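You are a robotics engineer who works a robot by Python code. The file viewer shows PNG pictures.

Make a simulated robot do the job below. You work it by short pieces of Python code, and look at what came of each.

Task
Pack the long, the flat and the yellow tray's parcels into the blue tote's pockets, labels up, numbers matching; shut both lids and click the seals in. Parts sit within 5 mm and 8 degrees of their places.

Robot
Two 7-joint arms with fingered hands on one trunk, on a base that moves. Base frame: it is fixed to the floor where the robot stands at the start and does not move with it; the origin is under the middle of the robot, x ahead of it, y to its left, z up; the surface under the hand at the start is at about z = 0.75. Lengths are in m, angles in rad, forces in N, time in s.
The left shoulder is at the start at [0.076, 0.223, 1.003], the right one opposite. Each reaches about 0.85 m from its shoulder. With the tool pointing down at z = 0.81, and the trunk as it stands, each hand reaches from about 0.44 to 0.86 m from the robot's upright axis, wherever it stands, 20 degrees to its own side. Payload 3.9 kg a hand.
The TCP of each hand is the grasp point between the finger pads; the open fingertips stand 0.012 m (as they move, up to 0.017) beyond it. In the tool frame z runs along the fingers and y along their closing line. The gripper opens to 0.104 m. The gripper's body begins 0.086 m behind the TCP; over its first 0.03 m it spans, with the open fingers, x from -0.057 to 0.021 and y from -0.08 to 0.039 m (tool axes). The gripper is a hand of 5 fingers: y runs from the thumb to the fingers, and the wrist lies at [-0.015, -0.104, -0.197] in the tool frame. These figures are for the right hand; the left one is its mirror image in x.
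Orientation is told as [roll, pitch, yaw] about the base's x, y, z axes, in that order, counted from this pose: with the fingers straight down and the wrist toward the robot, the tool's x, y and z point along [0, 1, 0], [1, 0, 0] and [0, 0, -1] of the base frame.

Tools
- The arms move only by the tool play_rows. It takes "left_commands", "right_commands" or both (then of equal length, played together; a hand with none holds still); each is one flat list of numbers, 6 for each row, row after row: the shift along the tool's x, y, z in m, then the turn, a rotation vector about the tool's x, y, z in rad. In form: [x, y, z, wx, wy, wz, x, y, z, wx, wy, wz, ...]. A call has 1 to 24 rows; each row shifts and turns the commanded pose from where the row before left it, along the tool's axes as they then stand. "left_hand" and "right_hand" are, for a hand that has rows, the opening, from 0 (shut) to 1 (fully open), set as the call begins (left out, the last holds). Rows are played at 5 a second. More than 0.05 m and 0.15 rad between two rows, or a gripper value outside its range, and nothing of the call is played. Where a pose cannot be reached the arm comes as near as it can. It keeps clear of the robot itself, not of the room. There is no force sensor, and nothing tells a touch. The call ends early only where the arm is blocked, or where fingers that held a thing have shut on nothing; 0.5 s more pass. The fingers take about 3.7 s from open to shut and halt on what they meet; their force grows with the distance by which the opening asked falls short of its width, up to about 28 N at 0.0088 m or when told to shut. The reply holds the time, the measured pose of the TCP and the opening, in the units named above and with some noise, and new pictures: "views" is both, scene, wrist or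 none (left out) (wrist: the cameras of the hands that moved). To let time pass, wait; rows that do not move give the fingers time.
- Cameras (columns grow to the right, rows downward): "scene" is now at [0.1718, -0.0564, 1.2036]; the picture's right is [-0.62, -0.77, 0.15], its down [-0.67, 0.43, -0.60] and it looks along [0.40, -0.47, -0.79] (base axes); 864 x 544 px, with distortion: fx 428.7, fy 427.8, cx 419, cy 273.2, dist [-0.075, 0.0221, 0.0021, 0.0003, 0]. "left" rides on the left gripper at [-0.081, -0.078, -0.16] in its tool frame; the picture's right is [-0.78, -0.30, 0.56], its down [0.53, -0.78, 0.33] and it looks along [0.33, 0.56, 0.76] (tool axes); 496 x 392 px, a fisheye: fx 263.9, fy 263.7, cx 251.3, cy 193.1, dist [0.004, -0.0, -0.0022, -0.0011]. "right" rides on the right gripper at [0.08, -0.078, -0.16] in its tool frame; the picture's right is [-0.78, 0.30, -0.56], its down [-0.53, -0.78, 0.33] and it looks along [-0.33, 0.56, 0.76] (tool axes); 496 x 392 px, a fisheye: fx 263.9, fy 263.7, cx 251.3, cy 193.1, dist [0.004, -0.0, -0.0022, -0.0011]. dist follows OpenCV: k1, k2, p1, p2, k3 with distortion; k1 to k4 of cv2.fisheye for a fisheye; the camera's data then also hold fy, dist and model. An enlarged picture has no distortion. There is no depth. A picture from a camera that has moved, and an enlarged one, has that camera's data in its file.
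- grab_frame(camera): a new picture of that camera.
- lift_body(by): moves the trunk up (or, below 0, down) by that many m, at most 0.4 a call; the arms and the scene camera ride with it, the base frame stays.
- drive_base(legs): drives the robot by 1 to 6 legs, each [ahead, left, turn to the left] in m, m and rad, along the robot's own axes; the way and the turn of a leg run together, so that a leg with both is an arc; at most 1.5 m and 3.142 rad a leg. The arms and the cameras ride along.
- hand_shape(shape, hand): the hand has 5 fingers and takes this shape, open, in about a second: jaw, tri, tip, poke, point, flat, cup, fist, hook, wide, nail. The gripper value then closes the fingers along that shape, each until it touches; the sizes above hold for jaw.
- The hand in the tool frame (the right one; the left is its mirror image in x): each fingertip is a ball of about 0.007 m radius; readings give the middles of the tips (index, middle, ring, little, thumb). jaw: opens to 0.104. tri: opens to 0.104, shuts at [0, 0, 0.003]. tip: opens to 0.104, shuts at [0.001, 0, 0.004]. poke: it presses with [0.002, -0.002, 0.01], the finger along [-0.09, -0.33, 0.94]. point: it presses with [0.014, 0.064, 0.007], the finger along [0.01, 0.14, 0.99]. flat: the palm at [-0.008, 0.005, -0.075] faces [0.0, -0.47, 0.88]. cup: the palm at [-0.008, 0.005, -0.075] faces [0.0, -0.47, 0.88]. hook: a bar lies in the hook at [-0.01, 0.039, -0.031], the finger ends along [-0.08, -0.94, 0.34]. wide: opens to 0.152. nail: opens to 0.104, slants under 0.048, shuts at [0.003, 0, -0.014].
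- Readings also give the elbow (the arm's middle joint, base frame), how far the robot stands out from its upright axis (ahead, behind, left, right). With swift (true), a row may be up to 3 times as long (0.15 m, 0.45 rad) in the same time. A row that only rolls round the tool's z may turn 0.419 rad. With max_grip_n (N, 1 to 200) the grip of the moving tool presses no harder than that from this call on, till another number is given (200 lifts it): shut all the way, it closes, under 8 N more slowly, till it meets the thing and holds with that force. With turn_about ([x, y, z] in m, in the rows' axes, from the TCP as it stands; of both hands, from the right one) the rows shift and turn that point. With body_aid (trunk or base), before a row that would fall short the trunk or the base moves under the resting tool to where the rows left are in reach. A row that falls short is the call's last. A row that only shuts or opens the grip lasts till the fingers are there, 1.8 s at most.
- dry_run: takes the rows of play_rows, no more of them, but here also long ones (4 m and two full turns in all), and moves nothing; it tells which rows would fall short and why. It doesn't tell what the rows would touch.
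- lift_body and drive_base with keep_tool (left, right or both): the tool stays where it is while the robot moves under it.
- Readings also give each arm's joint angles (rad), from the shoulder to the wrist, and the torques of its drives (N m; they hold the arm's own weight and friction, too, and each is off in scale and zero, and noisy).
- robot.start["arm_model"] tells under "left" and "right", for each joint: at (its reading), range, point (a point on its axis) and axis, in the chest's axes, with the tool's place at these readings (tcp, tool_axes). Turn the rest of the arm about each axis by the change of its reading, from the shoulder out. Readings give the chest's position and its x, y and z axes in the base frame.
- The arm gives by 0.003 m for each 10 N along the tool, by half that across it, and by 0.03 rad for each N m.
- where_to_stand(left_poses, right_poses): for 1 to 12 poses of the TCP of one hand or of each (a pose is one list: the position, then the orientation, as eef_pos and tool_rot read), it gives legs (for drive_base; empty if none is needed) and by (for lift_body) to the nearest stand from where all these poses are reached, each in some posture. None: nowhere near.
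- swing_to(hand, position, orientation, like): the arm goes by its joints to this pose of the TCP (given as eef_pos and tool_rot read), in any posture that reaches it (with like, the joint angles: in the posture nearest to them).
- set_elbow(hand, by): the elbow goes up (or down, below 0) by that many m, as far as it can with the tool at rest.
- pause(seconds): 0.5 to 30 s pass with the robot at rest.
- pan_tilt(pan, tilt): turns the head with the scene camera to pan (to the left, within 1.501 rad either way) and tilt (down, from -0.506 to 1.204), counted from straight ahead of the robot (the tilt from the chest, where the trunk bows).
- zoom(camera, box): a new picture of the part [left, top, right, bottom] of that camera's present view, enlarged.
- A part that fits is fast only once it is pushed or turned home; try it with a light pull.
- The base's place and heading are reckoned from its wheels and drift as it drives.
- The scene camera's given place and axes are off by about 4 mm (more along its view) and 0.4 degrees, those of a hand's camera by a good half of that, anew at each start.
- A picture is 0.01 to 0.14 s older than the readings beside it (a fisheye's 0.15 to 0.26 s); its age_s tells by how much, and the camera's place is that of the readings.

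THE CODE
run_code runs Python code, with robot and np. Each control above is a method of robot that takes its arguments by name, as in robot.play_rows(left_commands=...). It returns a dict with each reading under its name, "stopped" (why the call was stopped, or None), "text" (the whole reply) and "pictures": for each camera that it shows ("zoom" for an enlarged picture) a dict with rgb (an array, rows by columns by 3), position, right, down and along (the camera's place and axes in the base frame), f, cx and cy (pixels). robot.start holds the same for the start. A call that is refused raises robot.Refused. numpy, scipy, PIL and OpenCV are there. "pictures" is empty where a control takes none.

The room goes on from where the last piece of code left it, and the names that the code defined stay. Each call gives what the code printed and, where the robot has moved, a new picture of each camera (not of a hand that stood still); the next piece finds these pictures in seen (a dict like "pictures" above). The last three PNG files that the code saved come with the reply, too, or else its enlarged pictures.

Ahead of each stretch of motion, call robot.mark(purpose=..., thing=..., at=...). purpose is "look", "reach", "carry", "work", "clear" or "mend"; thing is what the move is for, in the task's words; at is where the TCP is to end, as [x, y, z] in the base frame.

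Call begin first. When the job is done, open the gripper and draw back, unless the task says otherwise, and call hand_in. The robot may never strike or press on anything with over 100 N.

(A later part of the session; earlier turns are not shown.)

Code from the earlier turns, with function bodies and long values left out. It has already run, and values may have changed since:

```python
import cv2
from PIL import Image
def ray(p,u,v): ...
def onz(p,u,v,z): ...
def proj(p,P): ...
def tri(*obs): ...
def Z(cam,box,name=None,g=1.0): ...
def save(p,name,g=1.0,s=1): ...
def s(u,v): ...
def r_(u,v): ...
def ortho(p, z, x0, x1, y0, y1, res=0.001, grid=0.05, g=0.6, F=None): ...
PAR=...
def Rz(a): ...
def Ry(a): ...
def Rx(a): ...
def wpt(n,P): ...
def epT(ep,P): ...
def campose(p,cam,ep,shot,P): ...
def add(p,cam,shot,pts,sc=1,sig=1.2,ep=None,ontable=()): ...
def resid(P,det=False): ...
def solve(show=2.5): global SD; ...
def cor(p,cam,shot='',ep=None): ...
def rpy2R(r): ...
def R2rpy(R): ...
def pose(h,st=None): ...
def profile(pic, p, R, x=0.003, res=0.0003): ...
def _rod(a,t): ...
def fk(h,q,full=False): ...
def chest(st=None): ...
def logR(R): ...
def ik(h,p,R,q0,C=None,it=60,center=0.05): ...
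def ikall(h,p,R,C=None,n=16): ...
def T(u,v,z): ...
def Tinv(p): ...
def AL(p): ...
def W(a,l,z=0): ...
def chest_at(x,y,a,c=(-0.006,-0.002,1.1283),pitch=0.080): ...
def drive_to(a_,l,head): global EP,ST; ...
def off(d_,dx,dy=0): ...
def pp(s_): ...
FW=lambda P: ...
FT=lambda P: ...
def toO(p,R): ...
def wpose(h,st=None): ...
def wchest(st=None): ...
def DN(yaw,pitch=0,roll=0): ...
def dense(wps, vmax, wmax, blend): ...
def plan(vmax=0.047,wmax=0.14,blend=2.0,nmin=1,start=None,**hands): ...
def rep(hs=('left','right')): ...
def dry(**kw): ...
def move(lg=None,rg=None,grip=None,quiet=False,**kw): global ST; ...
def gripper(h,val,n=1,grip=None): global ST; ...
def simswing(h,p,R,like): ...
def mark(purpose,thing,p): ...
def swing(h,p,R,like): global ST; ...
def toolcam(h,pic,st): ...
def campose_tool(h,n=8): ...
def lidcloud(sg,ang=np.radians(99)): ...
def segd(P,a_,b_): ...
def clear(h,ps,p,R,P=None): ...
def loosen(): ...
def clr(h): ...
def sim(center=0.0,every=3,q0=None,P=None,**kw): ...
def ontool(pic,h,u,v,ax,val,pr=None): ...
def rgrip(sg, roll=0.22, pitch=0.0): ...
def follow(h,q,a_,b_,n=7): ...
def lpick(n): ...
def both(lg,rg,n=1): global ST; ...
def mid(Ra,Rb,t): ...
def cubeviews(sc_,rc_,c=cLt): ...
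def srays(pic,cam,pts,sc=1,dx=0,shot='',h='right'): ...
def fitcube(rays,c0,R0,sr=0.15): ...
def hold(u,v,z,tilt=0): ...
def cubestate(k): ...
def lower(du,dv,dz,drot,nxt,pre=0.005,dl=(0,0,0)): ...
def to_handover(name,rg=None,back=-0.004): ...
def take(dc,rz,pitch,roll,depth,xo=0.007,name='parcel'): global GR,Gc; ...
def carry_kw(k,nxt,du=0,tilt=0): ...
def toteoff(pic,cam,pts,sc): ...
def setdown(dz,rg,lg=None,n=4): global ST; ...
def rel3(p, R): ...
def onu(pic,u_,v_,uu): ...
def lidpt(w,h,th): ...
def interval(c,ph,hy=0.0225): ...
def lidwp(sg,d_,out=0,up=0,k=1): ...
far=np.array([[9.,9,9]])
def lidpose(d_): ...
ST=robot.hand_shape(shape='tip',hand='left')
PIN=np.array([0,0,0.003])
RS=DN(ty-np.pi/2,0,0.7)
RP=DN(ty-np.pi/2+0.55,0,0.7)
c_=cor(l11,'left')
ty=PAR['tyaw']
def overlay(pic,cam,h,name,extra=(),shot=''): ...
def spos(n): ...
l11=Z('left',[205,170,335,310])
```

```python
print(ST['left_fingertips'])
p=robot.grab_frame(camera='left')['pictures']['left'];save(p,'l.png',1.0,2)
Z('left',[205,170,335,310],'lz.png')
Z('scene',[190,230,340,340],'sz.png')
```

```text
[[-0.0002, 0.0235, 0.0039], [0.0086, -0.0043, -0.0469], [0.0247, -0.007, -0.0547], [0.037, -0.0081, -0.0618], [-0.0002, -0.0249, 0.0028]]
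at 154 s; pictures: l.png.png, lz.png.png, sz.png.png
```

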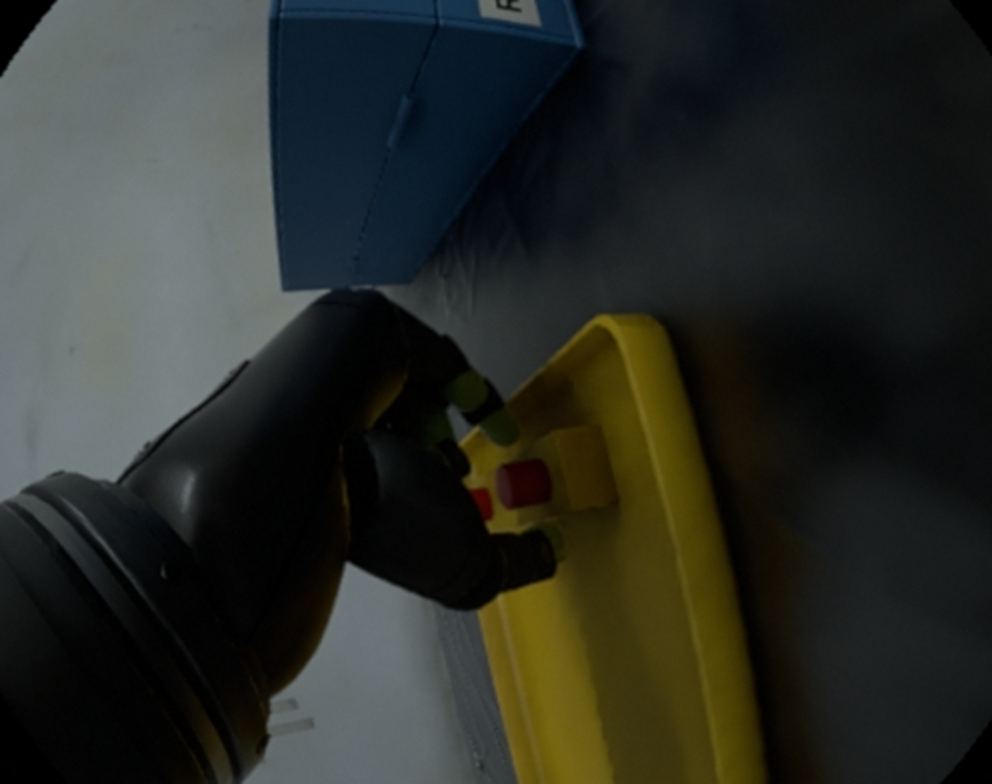

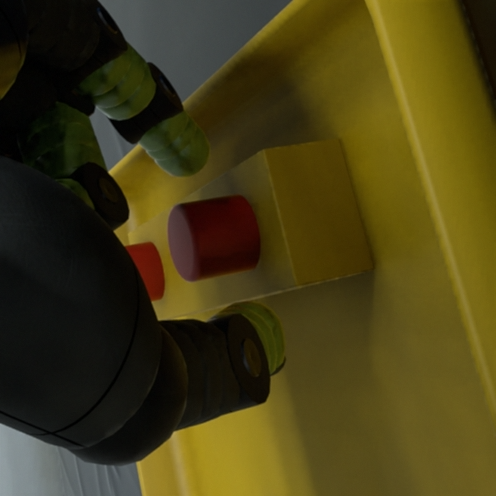

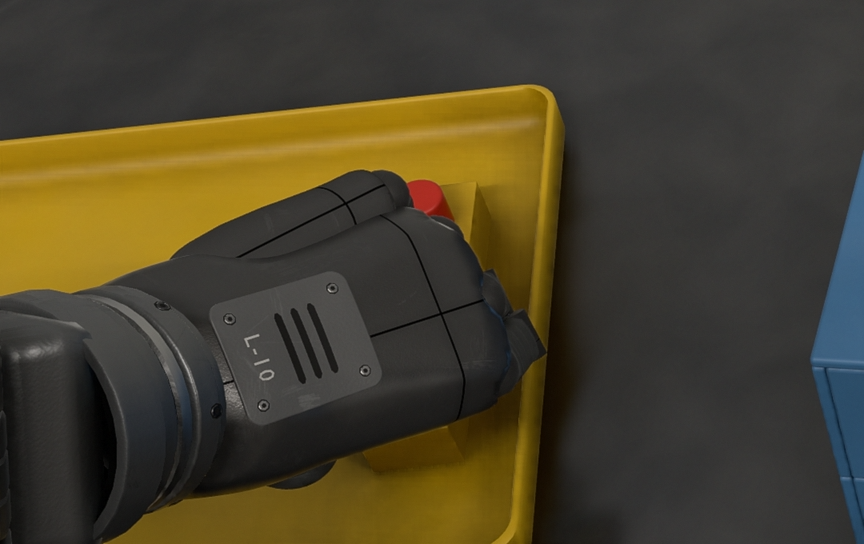

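```python
mark('reach','seal',spos('seal2'))
move(left=[(spos('seal2'),RP)],lg=0.26,grip=15)
print(wpose('left')[0]-spos('seal2'))
gripper('left',0.0,1,grip=15)
print(wpose('left')[0]-spos('seal2'))
pz=Z('left',[205,170,335,310],'lz',0.7)
```

```text
left AL [ 0.4835 -0.0474  0.7837] tote [-0.1155  0.3156  0.7837] rpy [ 0.708  0.002 -1.594] w 0.0262 q [ 1.42  1.24 -1.93  2.    0.15 -0.5   0.43] elb [0.2  0.24 1.09]
clock 154.5 stopped None
[-0.0005 -0.0002 -0.0014]
left w 0.0133 [[-0.0003, 0.0145, 0.005], [0.0078, -0.0041, -0.055], [0.0257, -0.007, -0.0617], [0.0356, -0.0082, -0.0679], [0.0018, -0.013, 0.0025]] clock 156.2 None
[ 0.0007 -0.0005 -0.0008]
at 156 s; pictures: scene, left, lz.png
```

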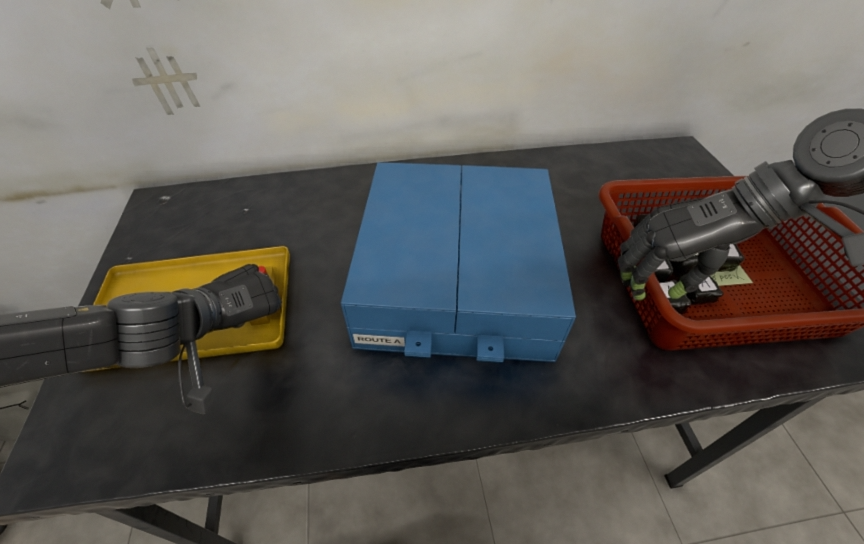

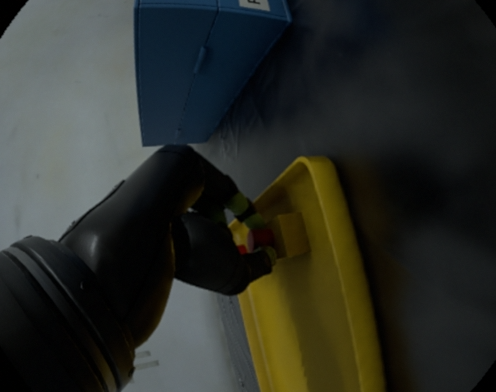

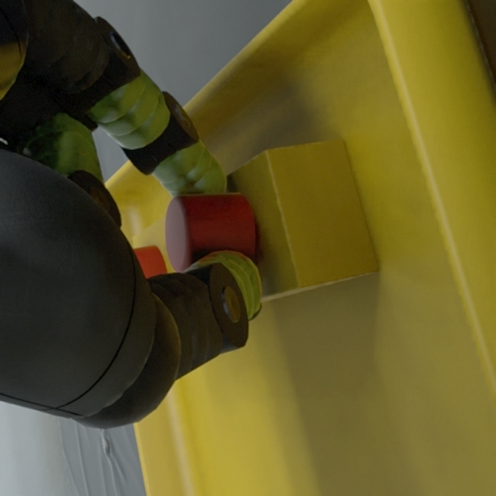

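```python
p0,R0=wpose('left');PICK2=(p0.copy(),R0.copy())
mark('carry','seal',T(-0.1853,-0.0496,0.83))
move(left=[(p0+[0,0,0.02],R0,0.25),(p0+[0,0,0.06],R0,0.6)],blend=1.0)
print(ST['left_fingertips'])
pz=Z('left',[205,170,335,310],'lz',0.7)
ps=Z('scene',[170,210,340,340],'sz')
```

```text
left AL [ 0.4848 -0.046   0.8439] tote [-0.1146  0.3172  0.8439] rpy [ 0.707  0.002 -1.595] w 0.0133 q [ 1.61  1.31 -1.96  2.1   0.45 -0.55  0.2 ] elb [0.18 0.25 1.12]
clock 157.7 stopped None
[[-0.0009, 0.0135, 0.0041], [0.0082, -0.0032, -0.0592], [0.0252, -0.0036, -0.0667], [0.036, -0.0053, -0.0708], [-0.0007, -0.015, 0.0029]]
at 158 s; pictures: scene, left, lz.png, sz.png
```

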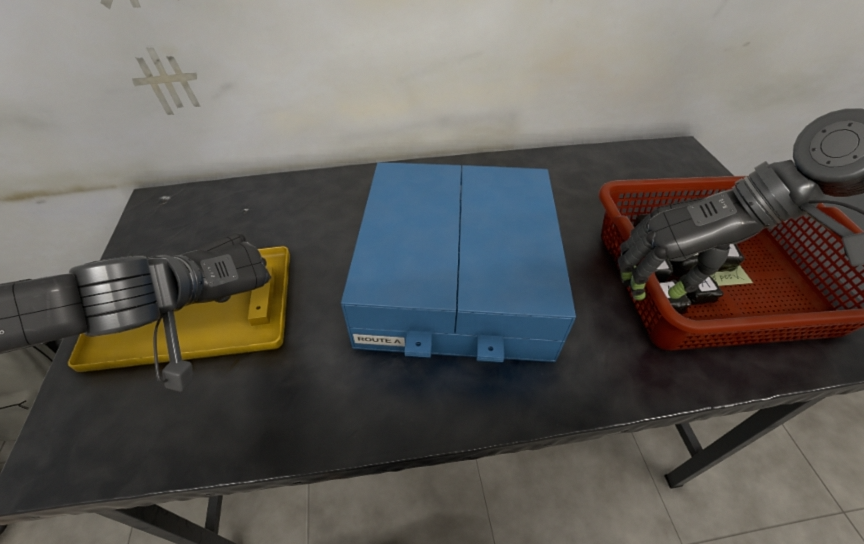

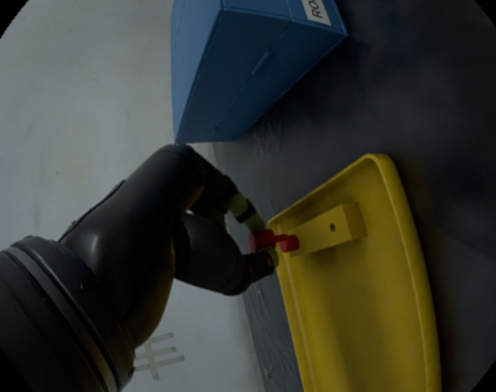

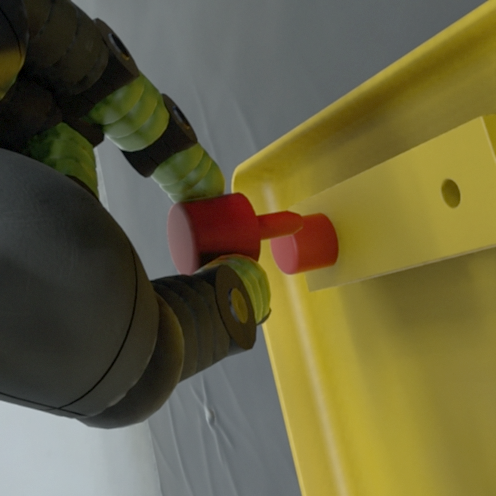

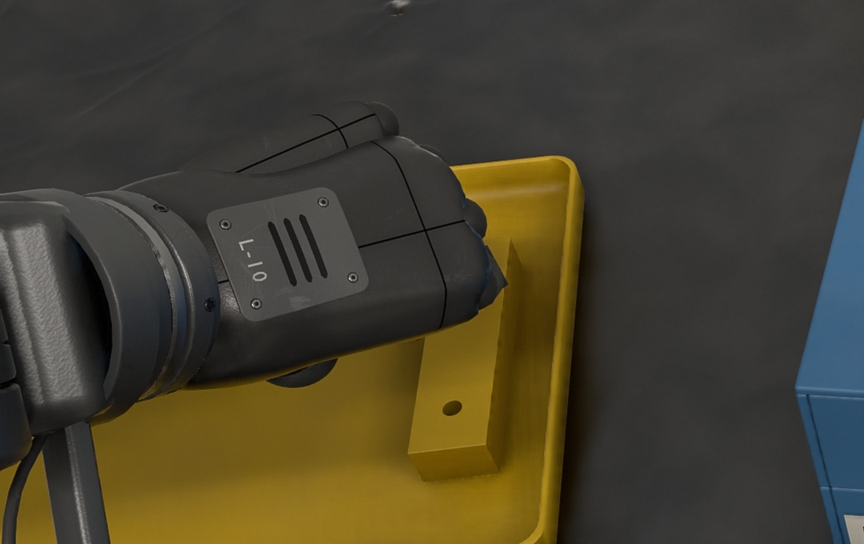

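```python
p0,R0=PICK2
top=R0.T@(wpt('seal2',PAR)-p0);ax=R0.T@np.array([0,0,-1.]);print('top in tool',top,'axis',ax)
pc=cor(pz,'left');p,R=wpose('left')
for s in [0,0.008,0.016,0.02,0.024,0.028,0.032]:
    print(s,np.round(proj(pc,p+R@(top+ax*s)),1))
print('holder hole',onz(pc,450.5,193,0.773),onz(cor(ps,'scene'),452,408,0.773),tri((pc,450.5,193),(cor(ps,'scene'),452,408)))
pz2=Z('left',[235,195,300,275],'lz',0.6)
HR=wpt('holeR',PAR);HL=wpt('holeL',PAR);print(Tinv(HR),Tinv(HL))
path=[(T(-0.215,0.2,0.875),mid(RP,RS,0.5)),(T(-0.205,0.03,0.872),RS),(T(-0.1875,-0.0496,0.858),RS,0.6)]
sim(P=far,every=2,left=path);dry(left=path)
```

```text
top in tool [ 0.0038  0.0008 -0.0027] axis [-0.6496  0.      0.7603]
0 [[181.7 243. ]]
0.008 [[214.4 237.1]]
0.016 [[246.1 231.4]]
0.02 [[261.6 228.7]]
0.024 [[276.8 225.9]]
0.028 [[291.9 223.2]]
0.032 [[306.7 220.6]]
holder hole [ 0.4445 -0.2061  0.773 ] [ 0.4444 -0.2058  0.773 ] (array([ 0.444 , -0.2059,  0.7734]), [0.0, 0.0])
[-0.1853 -0.0497  0.8105] [-0.1853  0.0499  0.8105]
left 0 [-0.115  0.317  0.844] [ 1.61  1.31 -1.96  2.1   0.45 -0.55  0.2 ] 0.0 mg 0.41 [0.19 0.26 1.11] clr 14.641
left 2 [-0.144  0.283  0.853] [ 1.62  1.32 -1.96  2.22  0.43 -0.59  0.19] 0.0 mg 0.29 [0.19 0.26 1.11] clr 14.64
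left 4 [-0.2    0.213  0.87 ] [ 1.62  1.29 -1.96  2.44  0.39 -0.7   0.19] 0.0 mg 0.08 [0.2  0.25 1.11] clr 14.642
left 6 [-0.211  0.125  0.874] [ 1.59  1.02 -1.92  2.45  0.37 -0.81  0.27] 0.0 mg 0.07 [0.26 0.2  1.11] clr 14.666
left 8 [-0.204  0.036  0.871] [ 1.58  0.72 -1.88  2.33  0.41 -0.85  0.3 ] 0.0 mg 0.19 [0.32 0.11 1.1 ] clr 14.714
left 10 [-0.193 -0.023  0.863] [ 1.55  0.52 -1.85  2.19  0.42 -0.89  0.33] 0.0 mg 0.32 [0.34 0.05 1.09] clr 14.762
left 12 [-0.188 -0.05   0.858] [ 1.53  0.43 -1.84  2.12  0.42 -0.9   0.34] 0.0 mg 0.39 [0.34 0.02 1.09] clr 14.785
rows 12 every row is in reach
left fingertips at the last pose, as now bent (base frame): [[0.177, -0.49, 0.856], [0.157, -0.457, 0.91], [0.165, -0.461, 0.927], [0.172, -0.463, 0.937], [0.192, -0.465, 0.857]]
at 158 s; pictures: scene, lz.png
```

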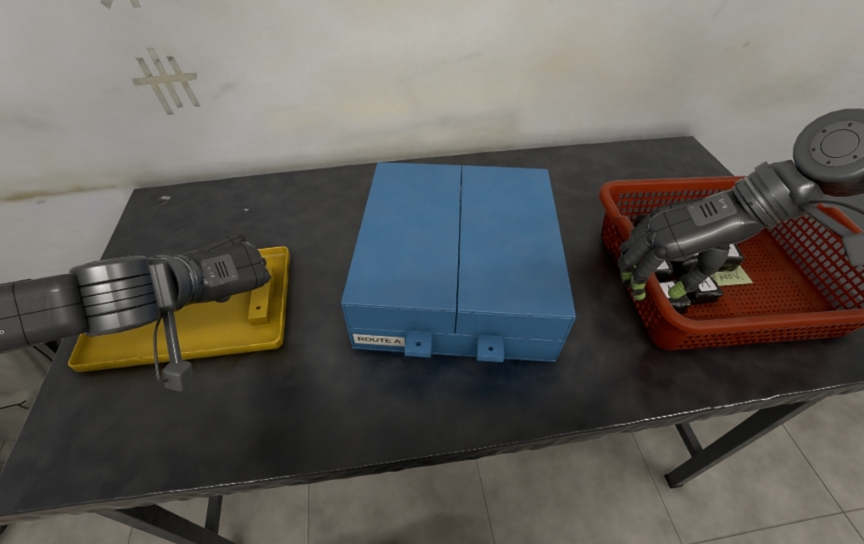

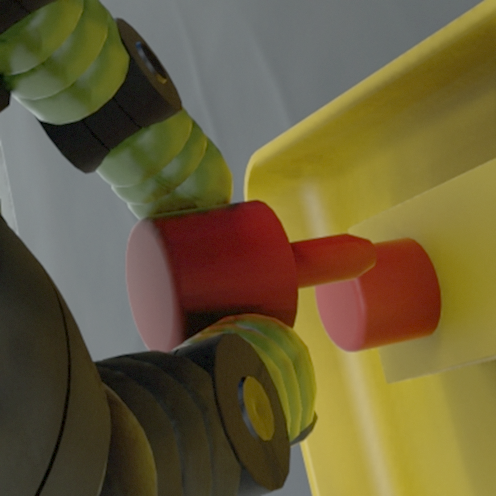

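```python
ps=Z('scene',[385,305,525,385],'sz')
pr=Z('right',[200,60,280,140],'rz',0.7)
for n in ['holeL','holeR']:
    X=wpt(n,PAR).copy();X[2]=0.816;print(n,proj(cor(ps,'scene'),X),proj(cor(pr,'right'),X))
```

```text
holeL [[200.2049 261.2986]] [[314.8995 147.0378]]
holeR [[645.5781 289.8343]] [[206.1797 348.2633]]
at 158 s; pictures: sz.png, rz.png
```

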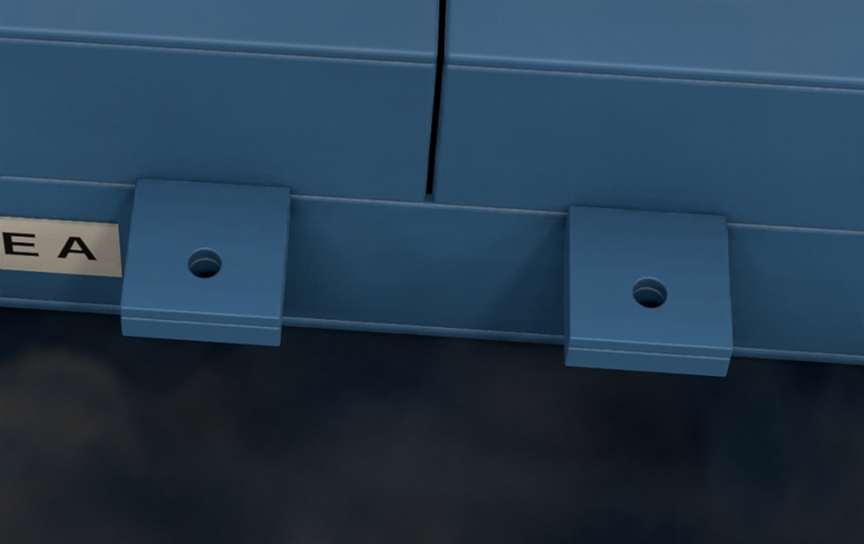

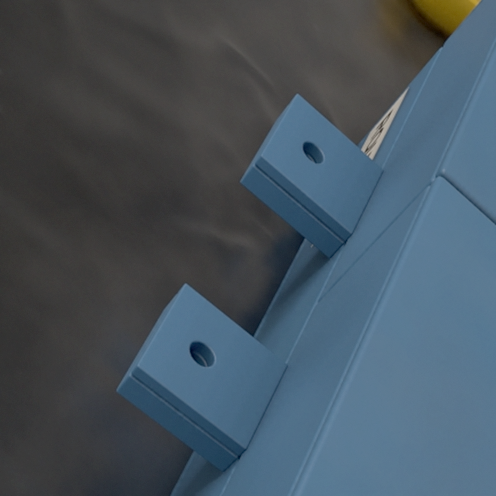

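```python
cs=cor(ps,'scene');cr=cor(pr,'right')
HL,e=tri((cs,204.8,262.5),(cr,313.3,152.3));print(Tinv(HL),e)
HR,e=tri((cs,650,292.5),(cr,202.3,354));print(Tinv(HR),e)
TOP,AX=top.copy(),ax.copy();TIP=TOP+AX*0.030
RS=Rz(-0.55)@PICK2[1];print(R2rpy(RS),RS@AX)
def tcp_for(tip,R=None): R=RS if R is None else R;return np.array(tip)-R@TIP
pa=tcp_for(HR+[0,0,0.012]);print(Tinv(pa))
path=[(T(-0.2,0.21,0.868),mid(PICK2[1],RS,0.6)),(T(-0.198,0.03,0.866),RS),(pa,RS,0.5)]
sim(P=far,every=2,left=path)
mark('carry','seal',tcp_for(HR-[0,0,0.014]))
move(left=path)
pz=Z('left',[215,170,345,300],'lz',0.7)
pr=Z('right',[185,70,265,150],'rz',0.7)
ps=Z('scene',[420,290,560,390],'sz')
```

```text
[-0.1848  0.049   0.8149] [0.0, 0.0]
[-0.1851 -0.0508  0.8147] [0.0001, 0.0001]
[ 0.707   0.     -2.1459] [-0. -0. -1.]
[-0.1863 -0.05    0.8522]
left 0 [-0.115  0.317  0.844] [ 1.61  1.31 -1.96  2.1   0.45 -0.55  0.2 ] 0.0 mg 0.41 [0.19 0.26 1.11] clr 14.641
left 2 [-0.14   0.286  0.851] [ 1.62  1.32 -1.97  2.2   0.45 -0.56  0.15] 0.0 mg 0.31 [0.19 0.26 1.12] clr 14.64
left 4 [-0.19   0.215  0.865] [ 1.64  1.29 -1.99  2.38  0.45 -0.6   0.1 ] 0.0 mg 0.14 [0.2  0.25 1.12] clr 14.641
left 6 [-0.199  0.13   0.867] [ 1.59  1.04 -1.93  2.39  0.39 -0.72  0.21] 0.0 mg 0.12 [0.26 0.2  1.11] clr 14.664
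left 8 [-0.198  0.044  0.866] [ 1.56  0.75 -1.88  2.31  0.4  -0.81  0.27] 0.0 mg 0.2 [0.31 0.12 1.1 ] clr 14.711
left 10 [-0.192 -0.008  0.859] [ 1.53  0.57 -1.85  2.21  0.4  -0.87  0.3 ] 0.0 mg 0.3 [0.33 0.07 1.09] clr 14.752
left 12 [-0.187 -0.045  0.853] [ 1.51  0.45 -1.83  2.12  0.4  -0.9   0.33] 0.0 mg 0.39 [0.34 0.03 1.08] clr 14.785
left 13 [-0.186 -0.05   0.852] [ 1.51  0.43 -1.83  2.11  0.4  -0.9   0.33] 0.0 mg 0.4 [0.34 0.02 1.08] clr 14.789
left AL [ 0.3291 -0.3877  0.8536] tote [-0.1871 -0.0512  0.8536] rpy [ 0.708 -0.004 -2.146] w 0.0134 q [ 1.52  0.44 -1.84  2.13  0.39 -0.9   0.35] elb [0.33 0.02 1.08]
clock 161.2 stopped None
at 161 s; pictures: scene, left, lz.png, rz.png, sz.png
```

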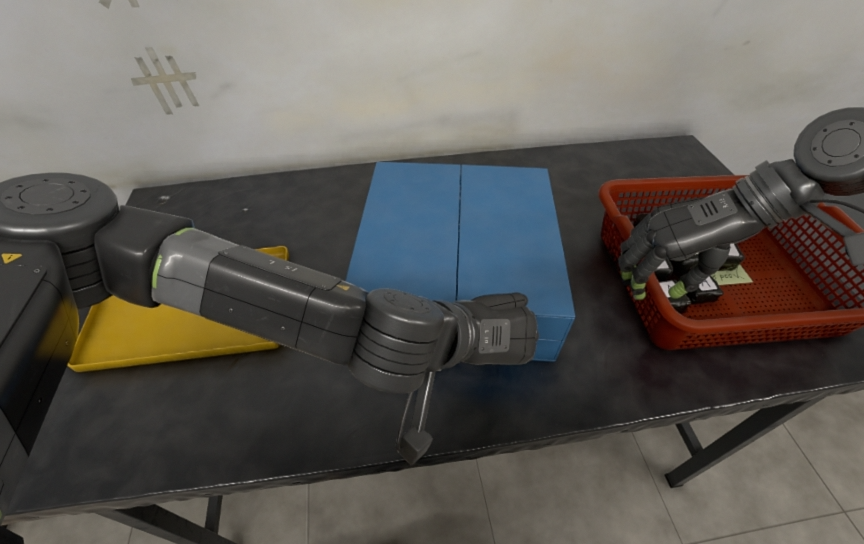

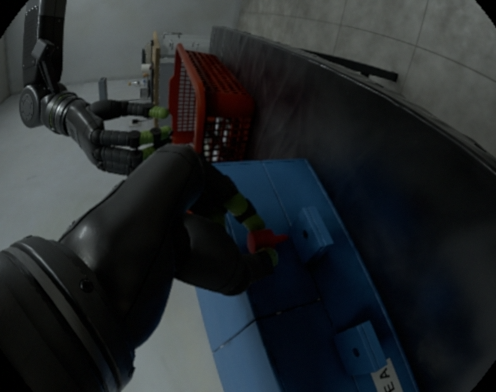

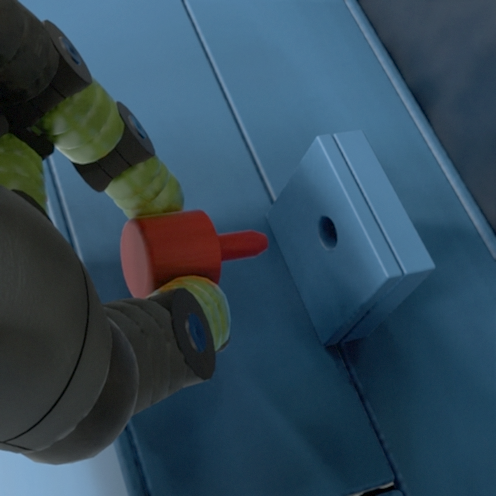

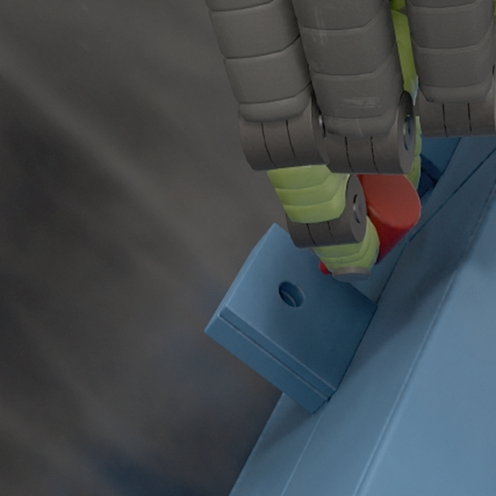

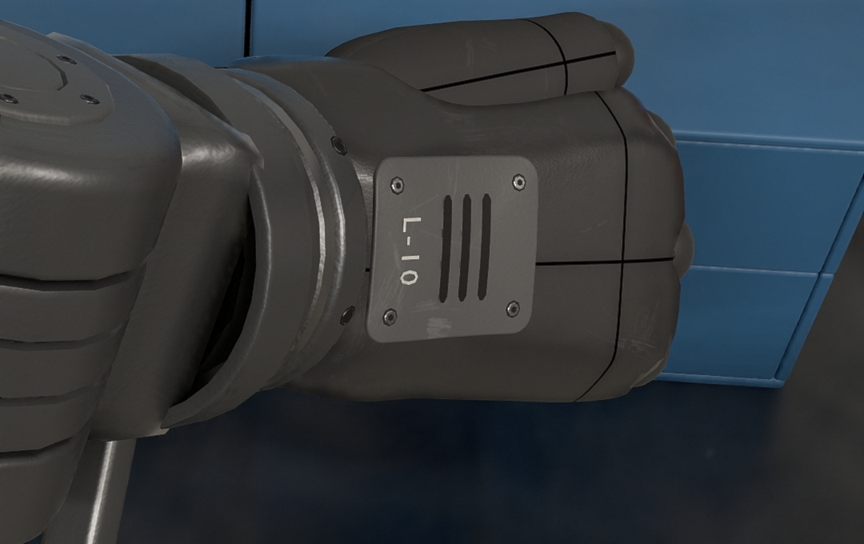

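```python
cl=cor(pz,'left');cr=cor(pr,'right')
h_,e=tri((cl,327.7,232.3),(cr,290.7,295));print('hole',Tinv(h_),e)
t_,e=tri((cl,266.5,240.5),(cr,326,268));print('tip',Tinv(t_),e)
p,R=wpose('left');print('model tip',Tinv(p+R@TIP),proj(cl,p+R@TIP),proj(cr,p+R@TIP))
for dz in [0,0.005,0.01,0.013,0.016,0.03,0.044]: print(dz,proj(cl,h_+[0,0,dz]).round(1),proj(cr,h_+[0,0,dz]).round(1))
pr2=Z('right',[218,92,262,136],'rz',0.7)
```

```text
hole [-0.1856 -0.0501  0.8136] [0.0006, 0.0006]
tip [-0.1839 -0.0512  0.8285] [0.001, 0.001]
model tip [-0.1859 -0.0521  0.8281] [[266.7594 235.9537]] [[313.8149 266.9737]]
0 [[326.2 234.4]] [[288.5 295.5]]
0.005 [[307.1 237.8]] [[298.2 284.4]]
0.01 [[287.6 241.3]] [[308.1 273.1]]
0.013 [[275.7 243.4]] [[314.1 266.2]]
0.016 [[263.7 245.5]] [[320.2 259.2]]
0.03 [[206.  255.8]] [[349.8 225.4]]
0.044 [[145.3 266.6]] [[381.3 189.4]]
at 161 s; pictures: rz.png
```

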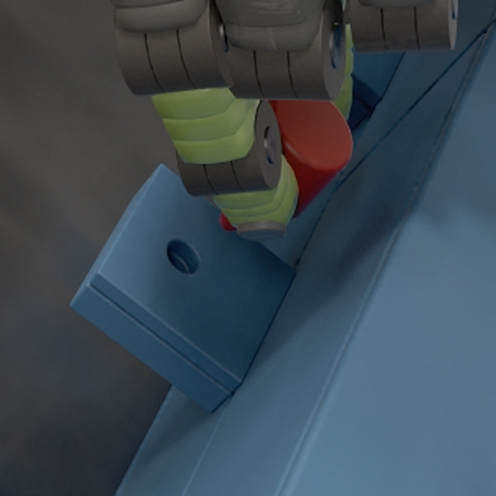

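```python
p,R=wpose('left');d=h_-t_
tg=p+[d[0],d[1],d[2]+0.0025]
move(left=[(tg,RS,0.2)]);print(wpose('left')[0]-tg)
pz=Z('left',[240,195,320,275],'lz',0.7)
pr=Z('right',[218,92,262,136],'rz',0.7)
```

```text
left AL [ 0.3284 -0.386   0.8424] tote [-0.1883 -0.0497  0.8424] rpy [ 0.708 -0.004 -2.146] w 0.0134 q [ 1.49  0.44 -1.85  2.12  0.35 -0.9   0.35] elb [0.33 0.02 1.07]
clock 162.4 stopped None
[ 0.0007 -0.      0.0011]
at 162 s; pictures: scene, left, lz.png, rz.png
```

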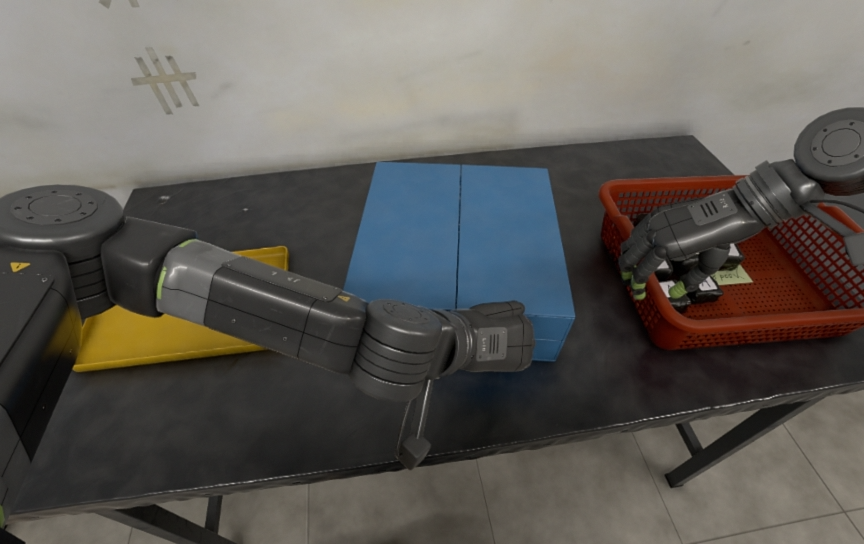

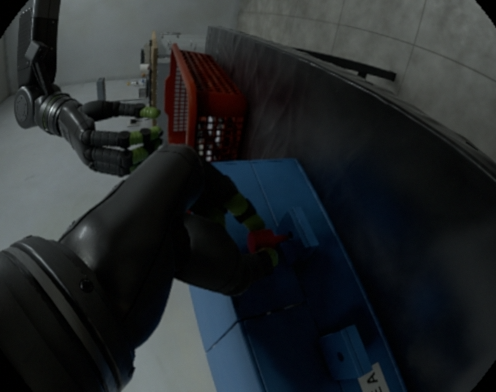

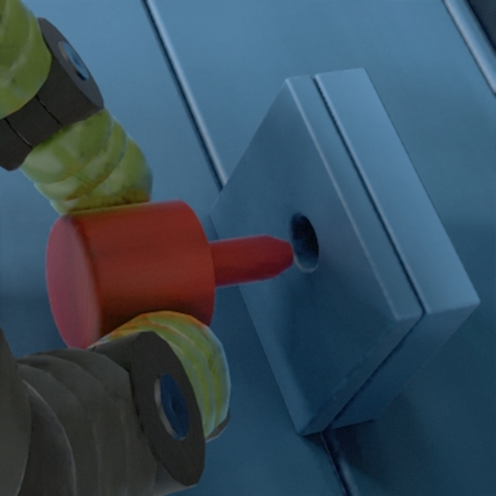

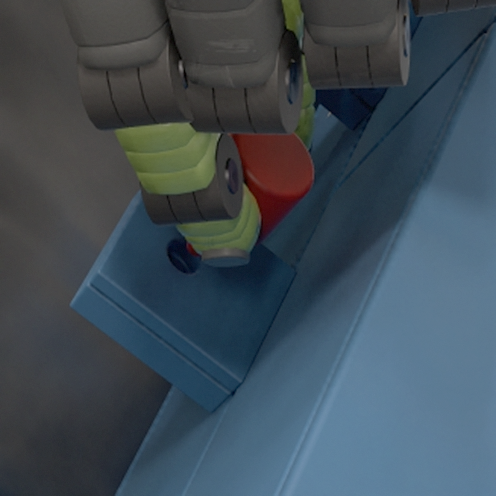

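```python
cl=cor(pz,'left');cr=cor(pr,'right')
h2,e=tri((cl,304,242.5),(cr,183,256.5));t2,e2=tri((cl,292,254),(cr,194,245));print(Tinv(h2),Tinv(t2),e,e2)
p,R=wpose('left');d=h2-t2
tg=p+[d[0],d[1],-0.009]
mark('work','seal',p+[d[0],d[1],-0.017])
move(left=[(p+[d[0],d[1],-0.002],RS,0.1),(tg,RS,0.12)],blend=1.0);print(wpose('left')[0]-tg)
tq0=np.array(ST['left_joint torques']) if 'left_joint torques' in ST else None
print([k for k in ST if 'left' in k])
pz=Z('left',[240,195,320,275],'lz',0.7)
pr=Z('right',[218,92,262,136],'rz',0.7)
```

```text
[-0.1858 -0.0498  0.8134] [-0.1856 -0.0484  0.816 ] [0.0007, 0.0007] [0.001, 0.001]
left AL [ 0.3262 -0.3872  0.8332] tote [-0.19   -0.0514  0.8332] rpy [ 0.707  0.005 -2.146] w 0.0135 q [ 1.49  0.42 -1.87  2.1   0.33 -0.9   0.37] elb [0.33 0.01 1.07]
clock 163.3 stopped None
[-0.0015  0.0006 -0.0002]
['left_eef_pos', 'left_tool_rot', 'left_gripper_width', 'left_shape', 'left_fingertips', 'left_joint angles', 'left_joint torques', 'left_elbow', "left joints allow a turn about the tool's z of", 'trunk travel left (down, up)']
at 163 s; pictures: scene, left, lz.png, rz.png
```

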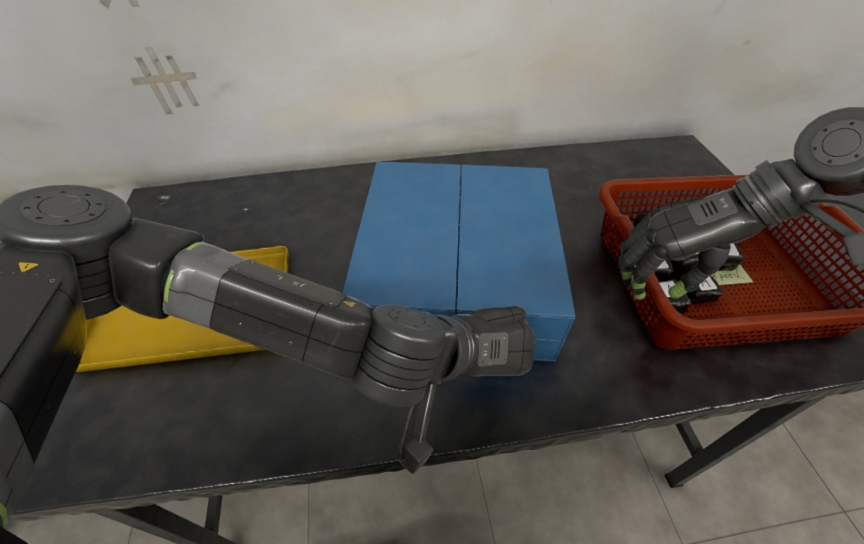

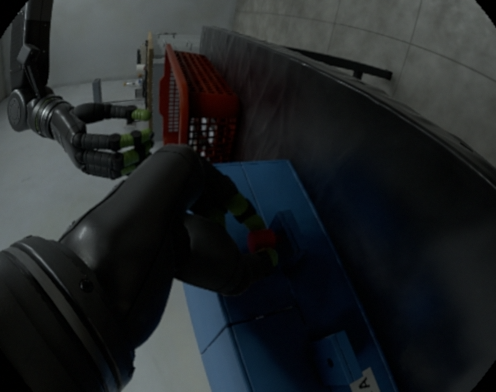

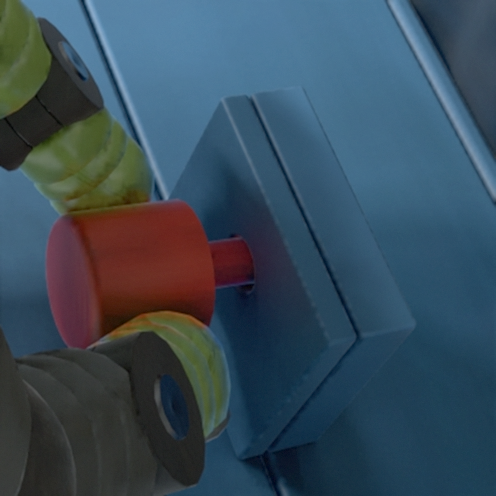

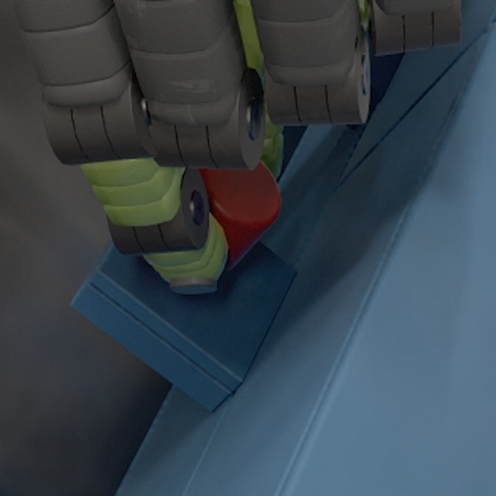

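```python
p,R=wpose('left');print('tq before',ST['left_joint torques'])
du=T(0.0008,0.0004,0)-T(0,0,0)
tg=p+du+[0,0,-0.0105]
move(left=[(tg,RS,0.08)],grip=22,lg=0.0);print(wpose('left')[0]-tg);print('tq',ST['left_joint torques'],ST['left_fingertips'])
pz=Z('left',[240,195,320,275],'lz',0.7)
pr=Z('right',[218,92,262,136],'rz',0.7)
```

```text
tq before [14.32, -1.33, 7.58, 1.67, -0.72, 0.18, 0.09]
left AL [ 0.3284 -0.387   0.8268] tote [-0.188  -0.0507  0.8268] rpy [ 0.714 -0.007 -2.145] w 0.0134 q [ 1.46  0.43 -1.87  2.09  0.29 -0.88  0.37] elb [0.33 0.02 1.06]
clock 164.8 stopped None
[ 0.0012 -0.0004  0.0041]
tq [10.61, -0.19, 2.95, 1.15, 0.78, 0.11, 0.2] [[-0.0009, 0.0133, 0.0033], [0.0082, -0.0032, -0.0592], [0.0252, -0.0036, -0.0667], [0.036, -0.0053, -0.0708], [-0.0005, -0.0129, 0.0026]]
at 165 s; pictures: scene, left, lz.png, rz.png
```

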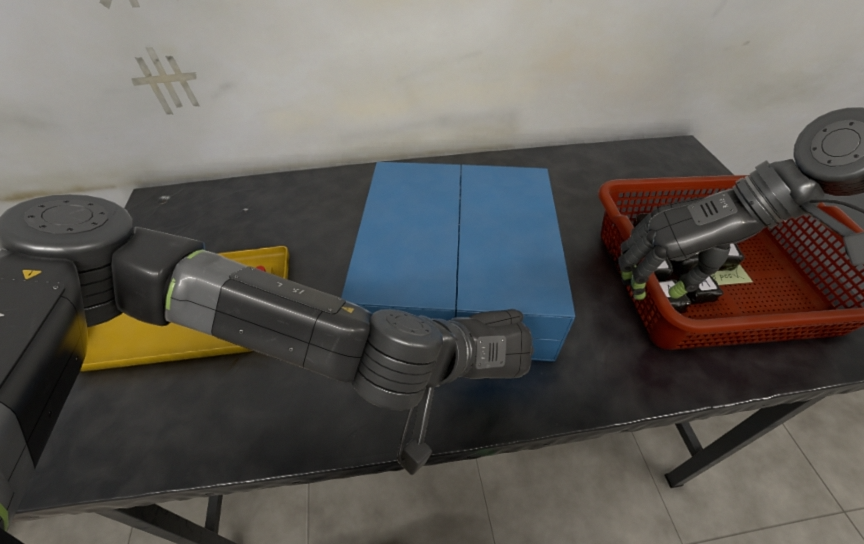

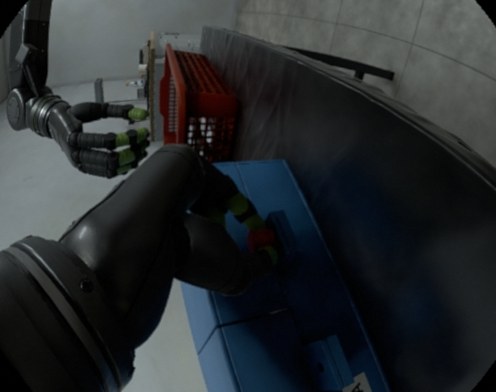

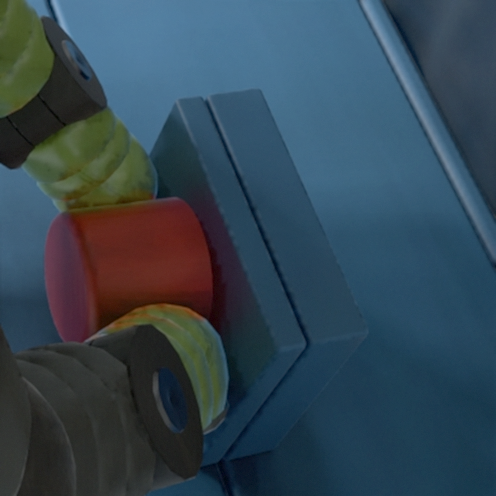

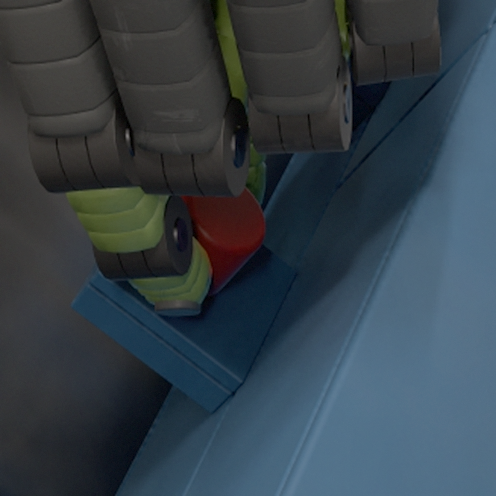

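```python
pzA,prA=pz,pr
p,R=wpose('left')
tg=p+[0,0,-0.004]
move(left=[(tg,R,0.05)]);print(wpose('left')[0]-p);print('tq',ST['left_joint torques'],ST['left_fingertips'])
pz=Z('left',[240,195,320,275],'lz',0.7)
pr=Z('right',[218,92,262,136],'rz',0.7)
```

```text
left AL [ 0.3287 -0.3869  0.8248] tote [-0.1877 -0.0505  0.8248] rpy [ 0.714 -0.008 -2.145] w 0.0123 q [ 1.45  0.43 -1.87  2.09  0.29 -0.88  0.37] elb [0.33 0.02 1.06]
clock 165.7 stopped None
[ 0.0003 -0.     -0.002 ]
tq [9.8, -1.12, 3.12, 0.13, 0.49, 0.01, 0.2] [[-0.0005, 0.0121, 0.0032], [0.0082, -0.0032, -0.0592], [0.0252, -0.0036, -0.0667], [0.036, -0.0053, -0.0708], [0.0008, -0.0131, 0.0028]]
at 166 s; pictures: scene, lz.png, rz.png
```

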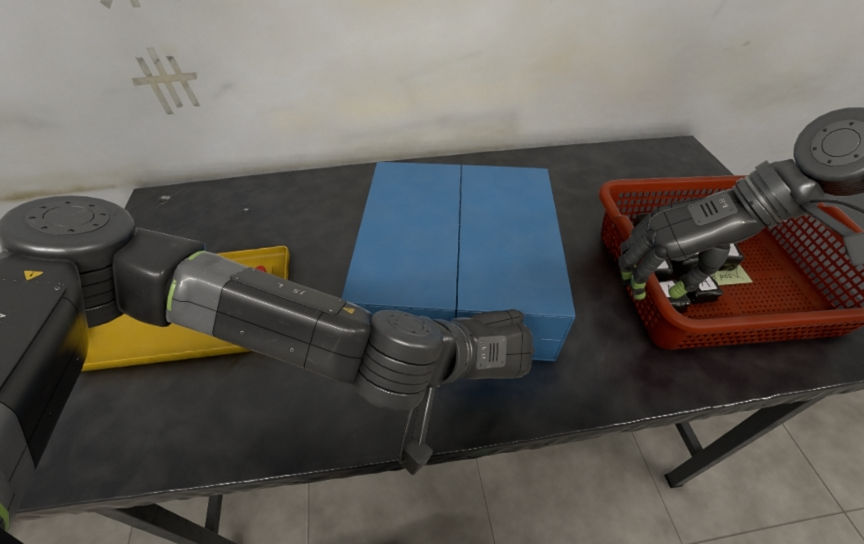

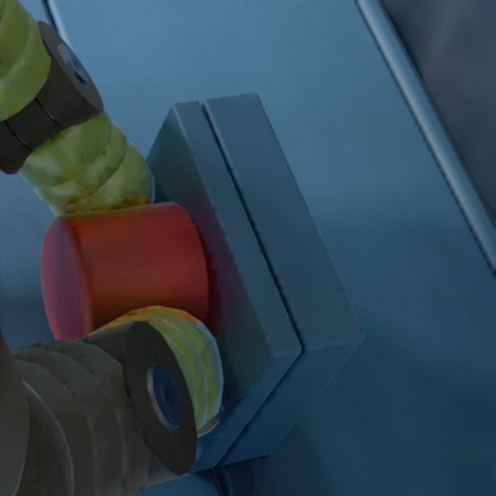

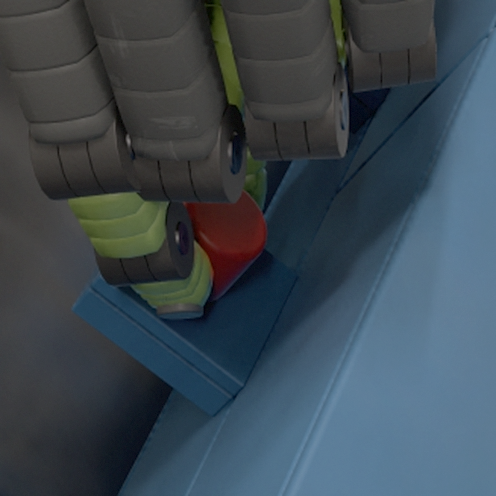

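```python
p,R=wpose('left')
tg=p+[0,0,0.0125]
move(left=[(tg,R,0.1)],grip=8,lg=0.0);print(wpose('left')[0]-p);print('tq',ST['left_joint torques'],ST['left_fingertips'])
pz=Z('left',[240,195,320,275],'lz',0.7)
pr=Z('right',[218,92,262,136],'rz',0.7)
```

```text
left AL [ 0.3284 -0.3867  0.8319] tote [-0.1881 -0.0504  0.8319] rpy [ 0.709 -0.001 -2.146] w 0.0114 q [ 1.48  0.43 -1.87  2.1   0.32 -0.88  0.36] elb [0.33 0.02 1.07]
clock 167.2 stopped None
[-0.0002  0.0003  0.0071]
tq [14.13, -0.31, 7.66, 1.69, -0.8, 0.11, 0.06] [[-0.0004, 0.0126, 0.0041], [0.0079, -0.0029, -0.0562], [0.0244, -0.0047, -0.063], [0.0363, -0.0061, -0.07], [-0.0004, -0.0149, 0.003]]
at 167 s; pictures: scene, left, lz.png, rz.png
```

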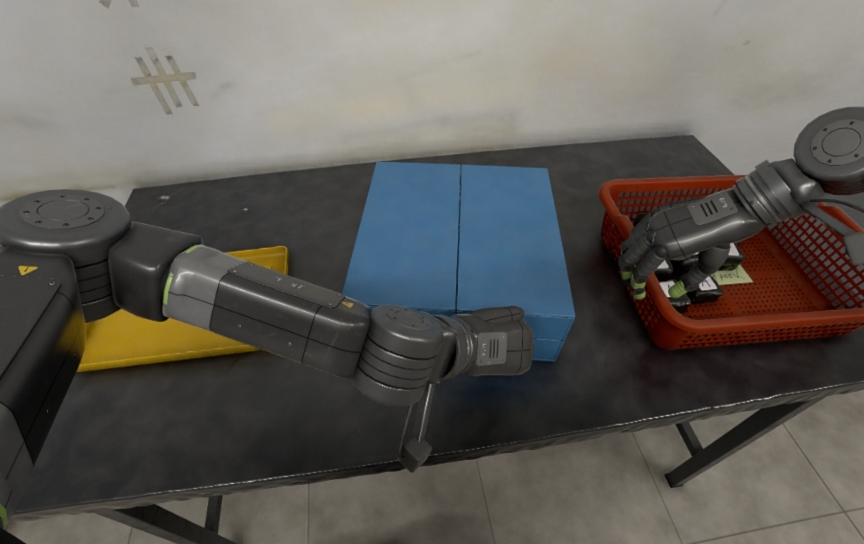

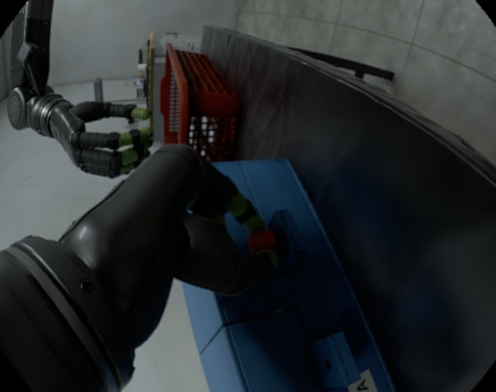

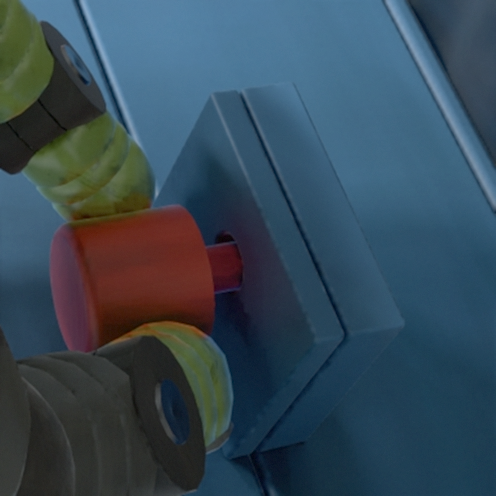

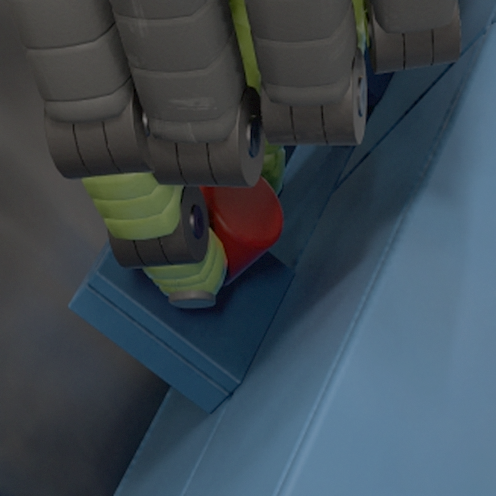

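```python
p,R=wpose('left')
tg=p+(T(0,-0.0005,0)-T(0,0,0))+[0,0,-0.0035]
mark('mend','seal',tg)
move(left=[(tg,R,0.1)]);print(wpose('left')[0]-p)
gripper('left',0.22,1)
print(Tinv(wpose('left')[0]))
pz=Z('left',[240,195,320,275],'lz',0.7)
pr=Z('right',[218,92,262,136],'rz',0.7)
```

```text
left AL [ 0.3282 -0.387   0.8276] tote [-0.1882 -0.0507  0.8276] rpy [ 0.709 -0.001 -2.146] w 0.0135 q [ 1.47  0.43 -1.87  2.09  0.31 -0.88  0.36] elb [0.33 0.02 1.07]
clock 168.0 stopped None
[-0.0003 -0.0002 -0.0043]
left w 0.0222 [[0.0009, 0.0183, 0.004], [0.0081, -0.0047, -0.0522], [0.0244, -0.0076, -0.0581], [0.0359, -0.0092, -0.0644], [0.0006, -0.0186, 0.0025]] clock 169.3 None
[-0.1876 -0.0508  0.8276]
at 169 s; pictures: scene, left, lz.png, rz.png
```

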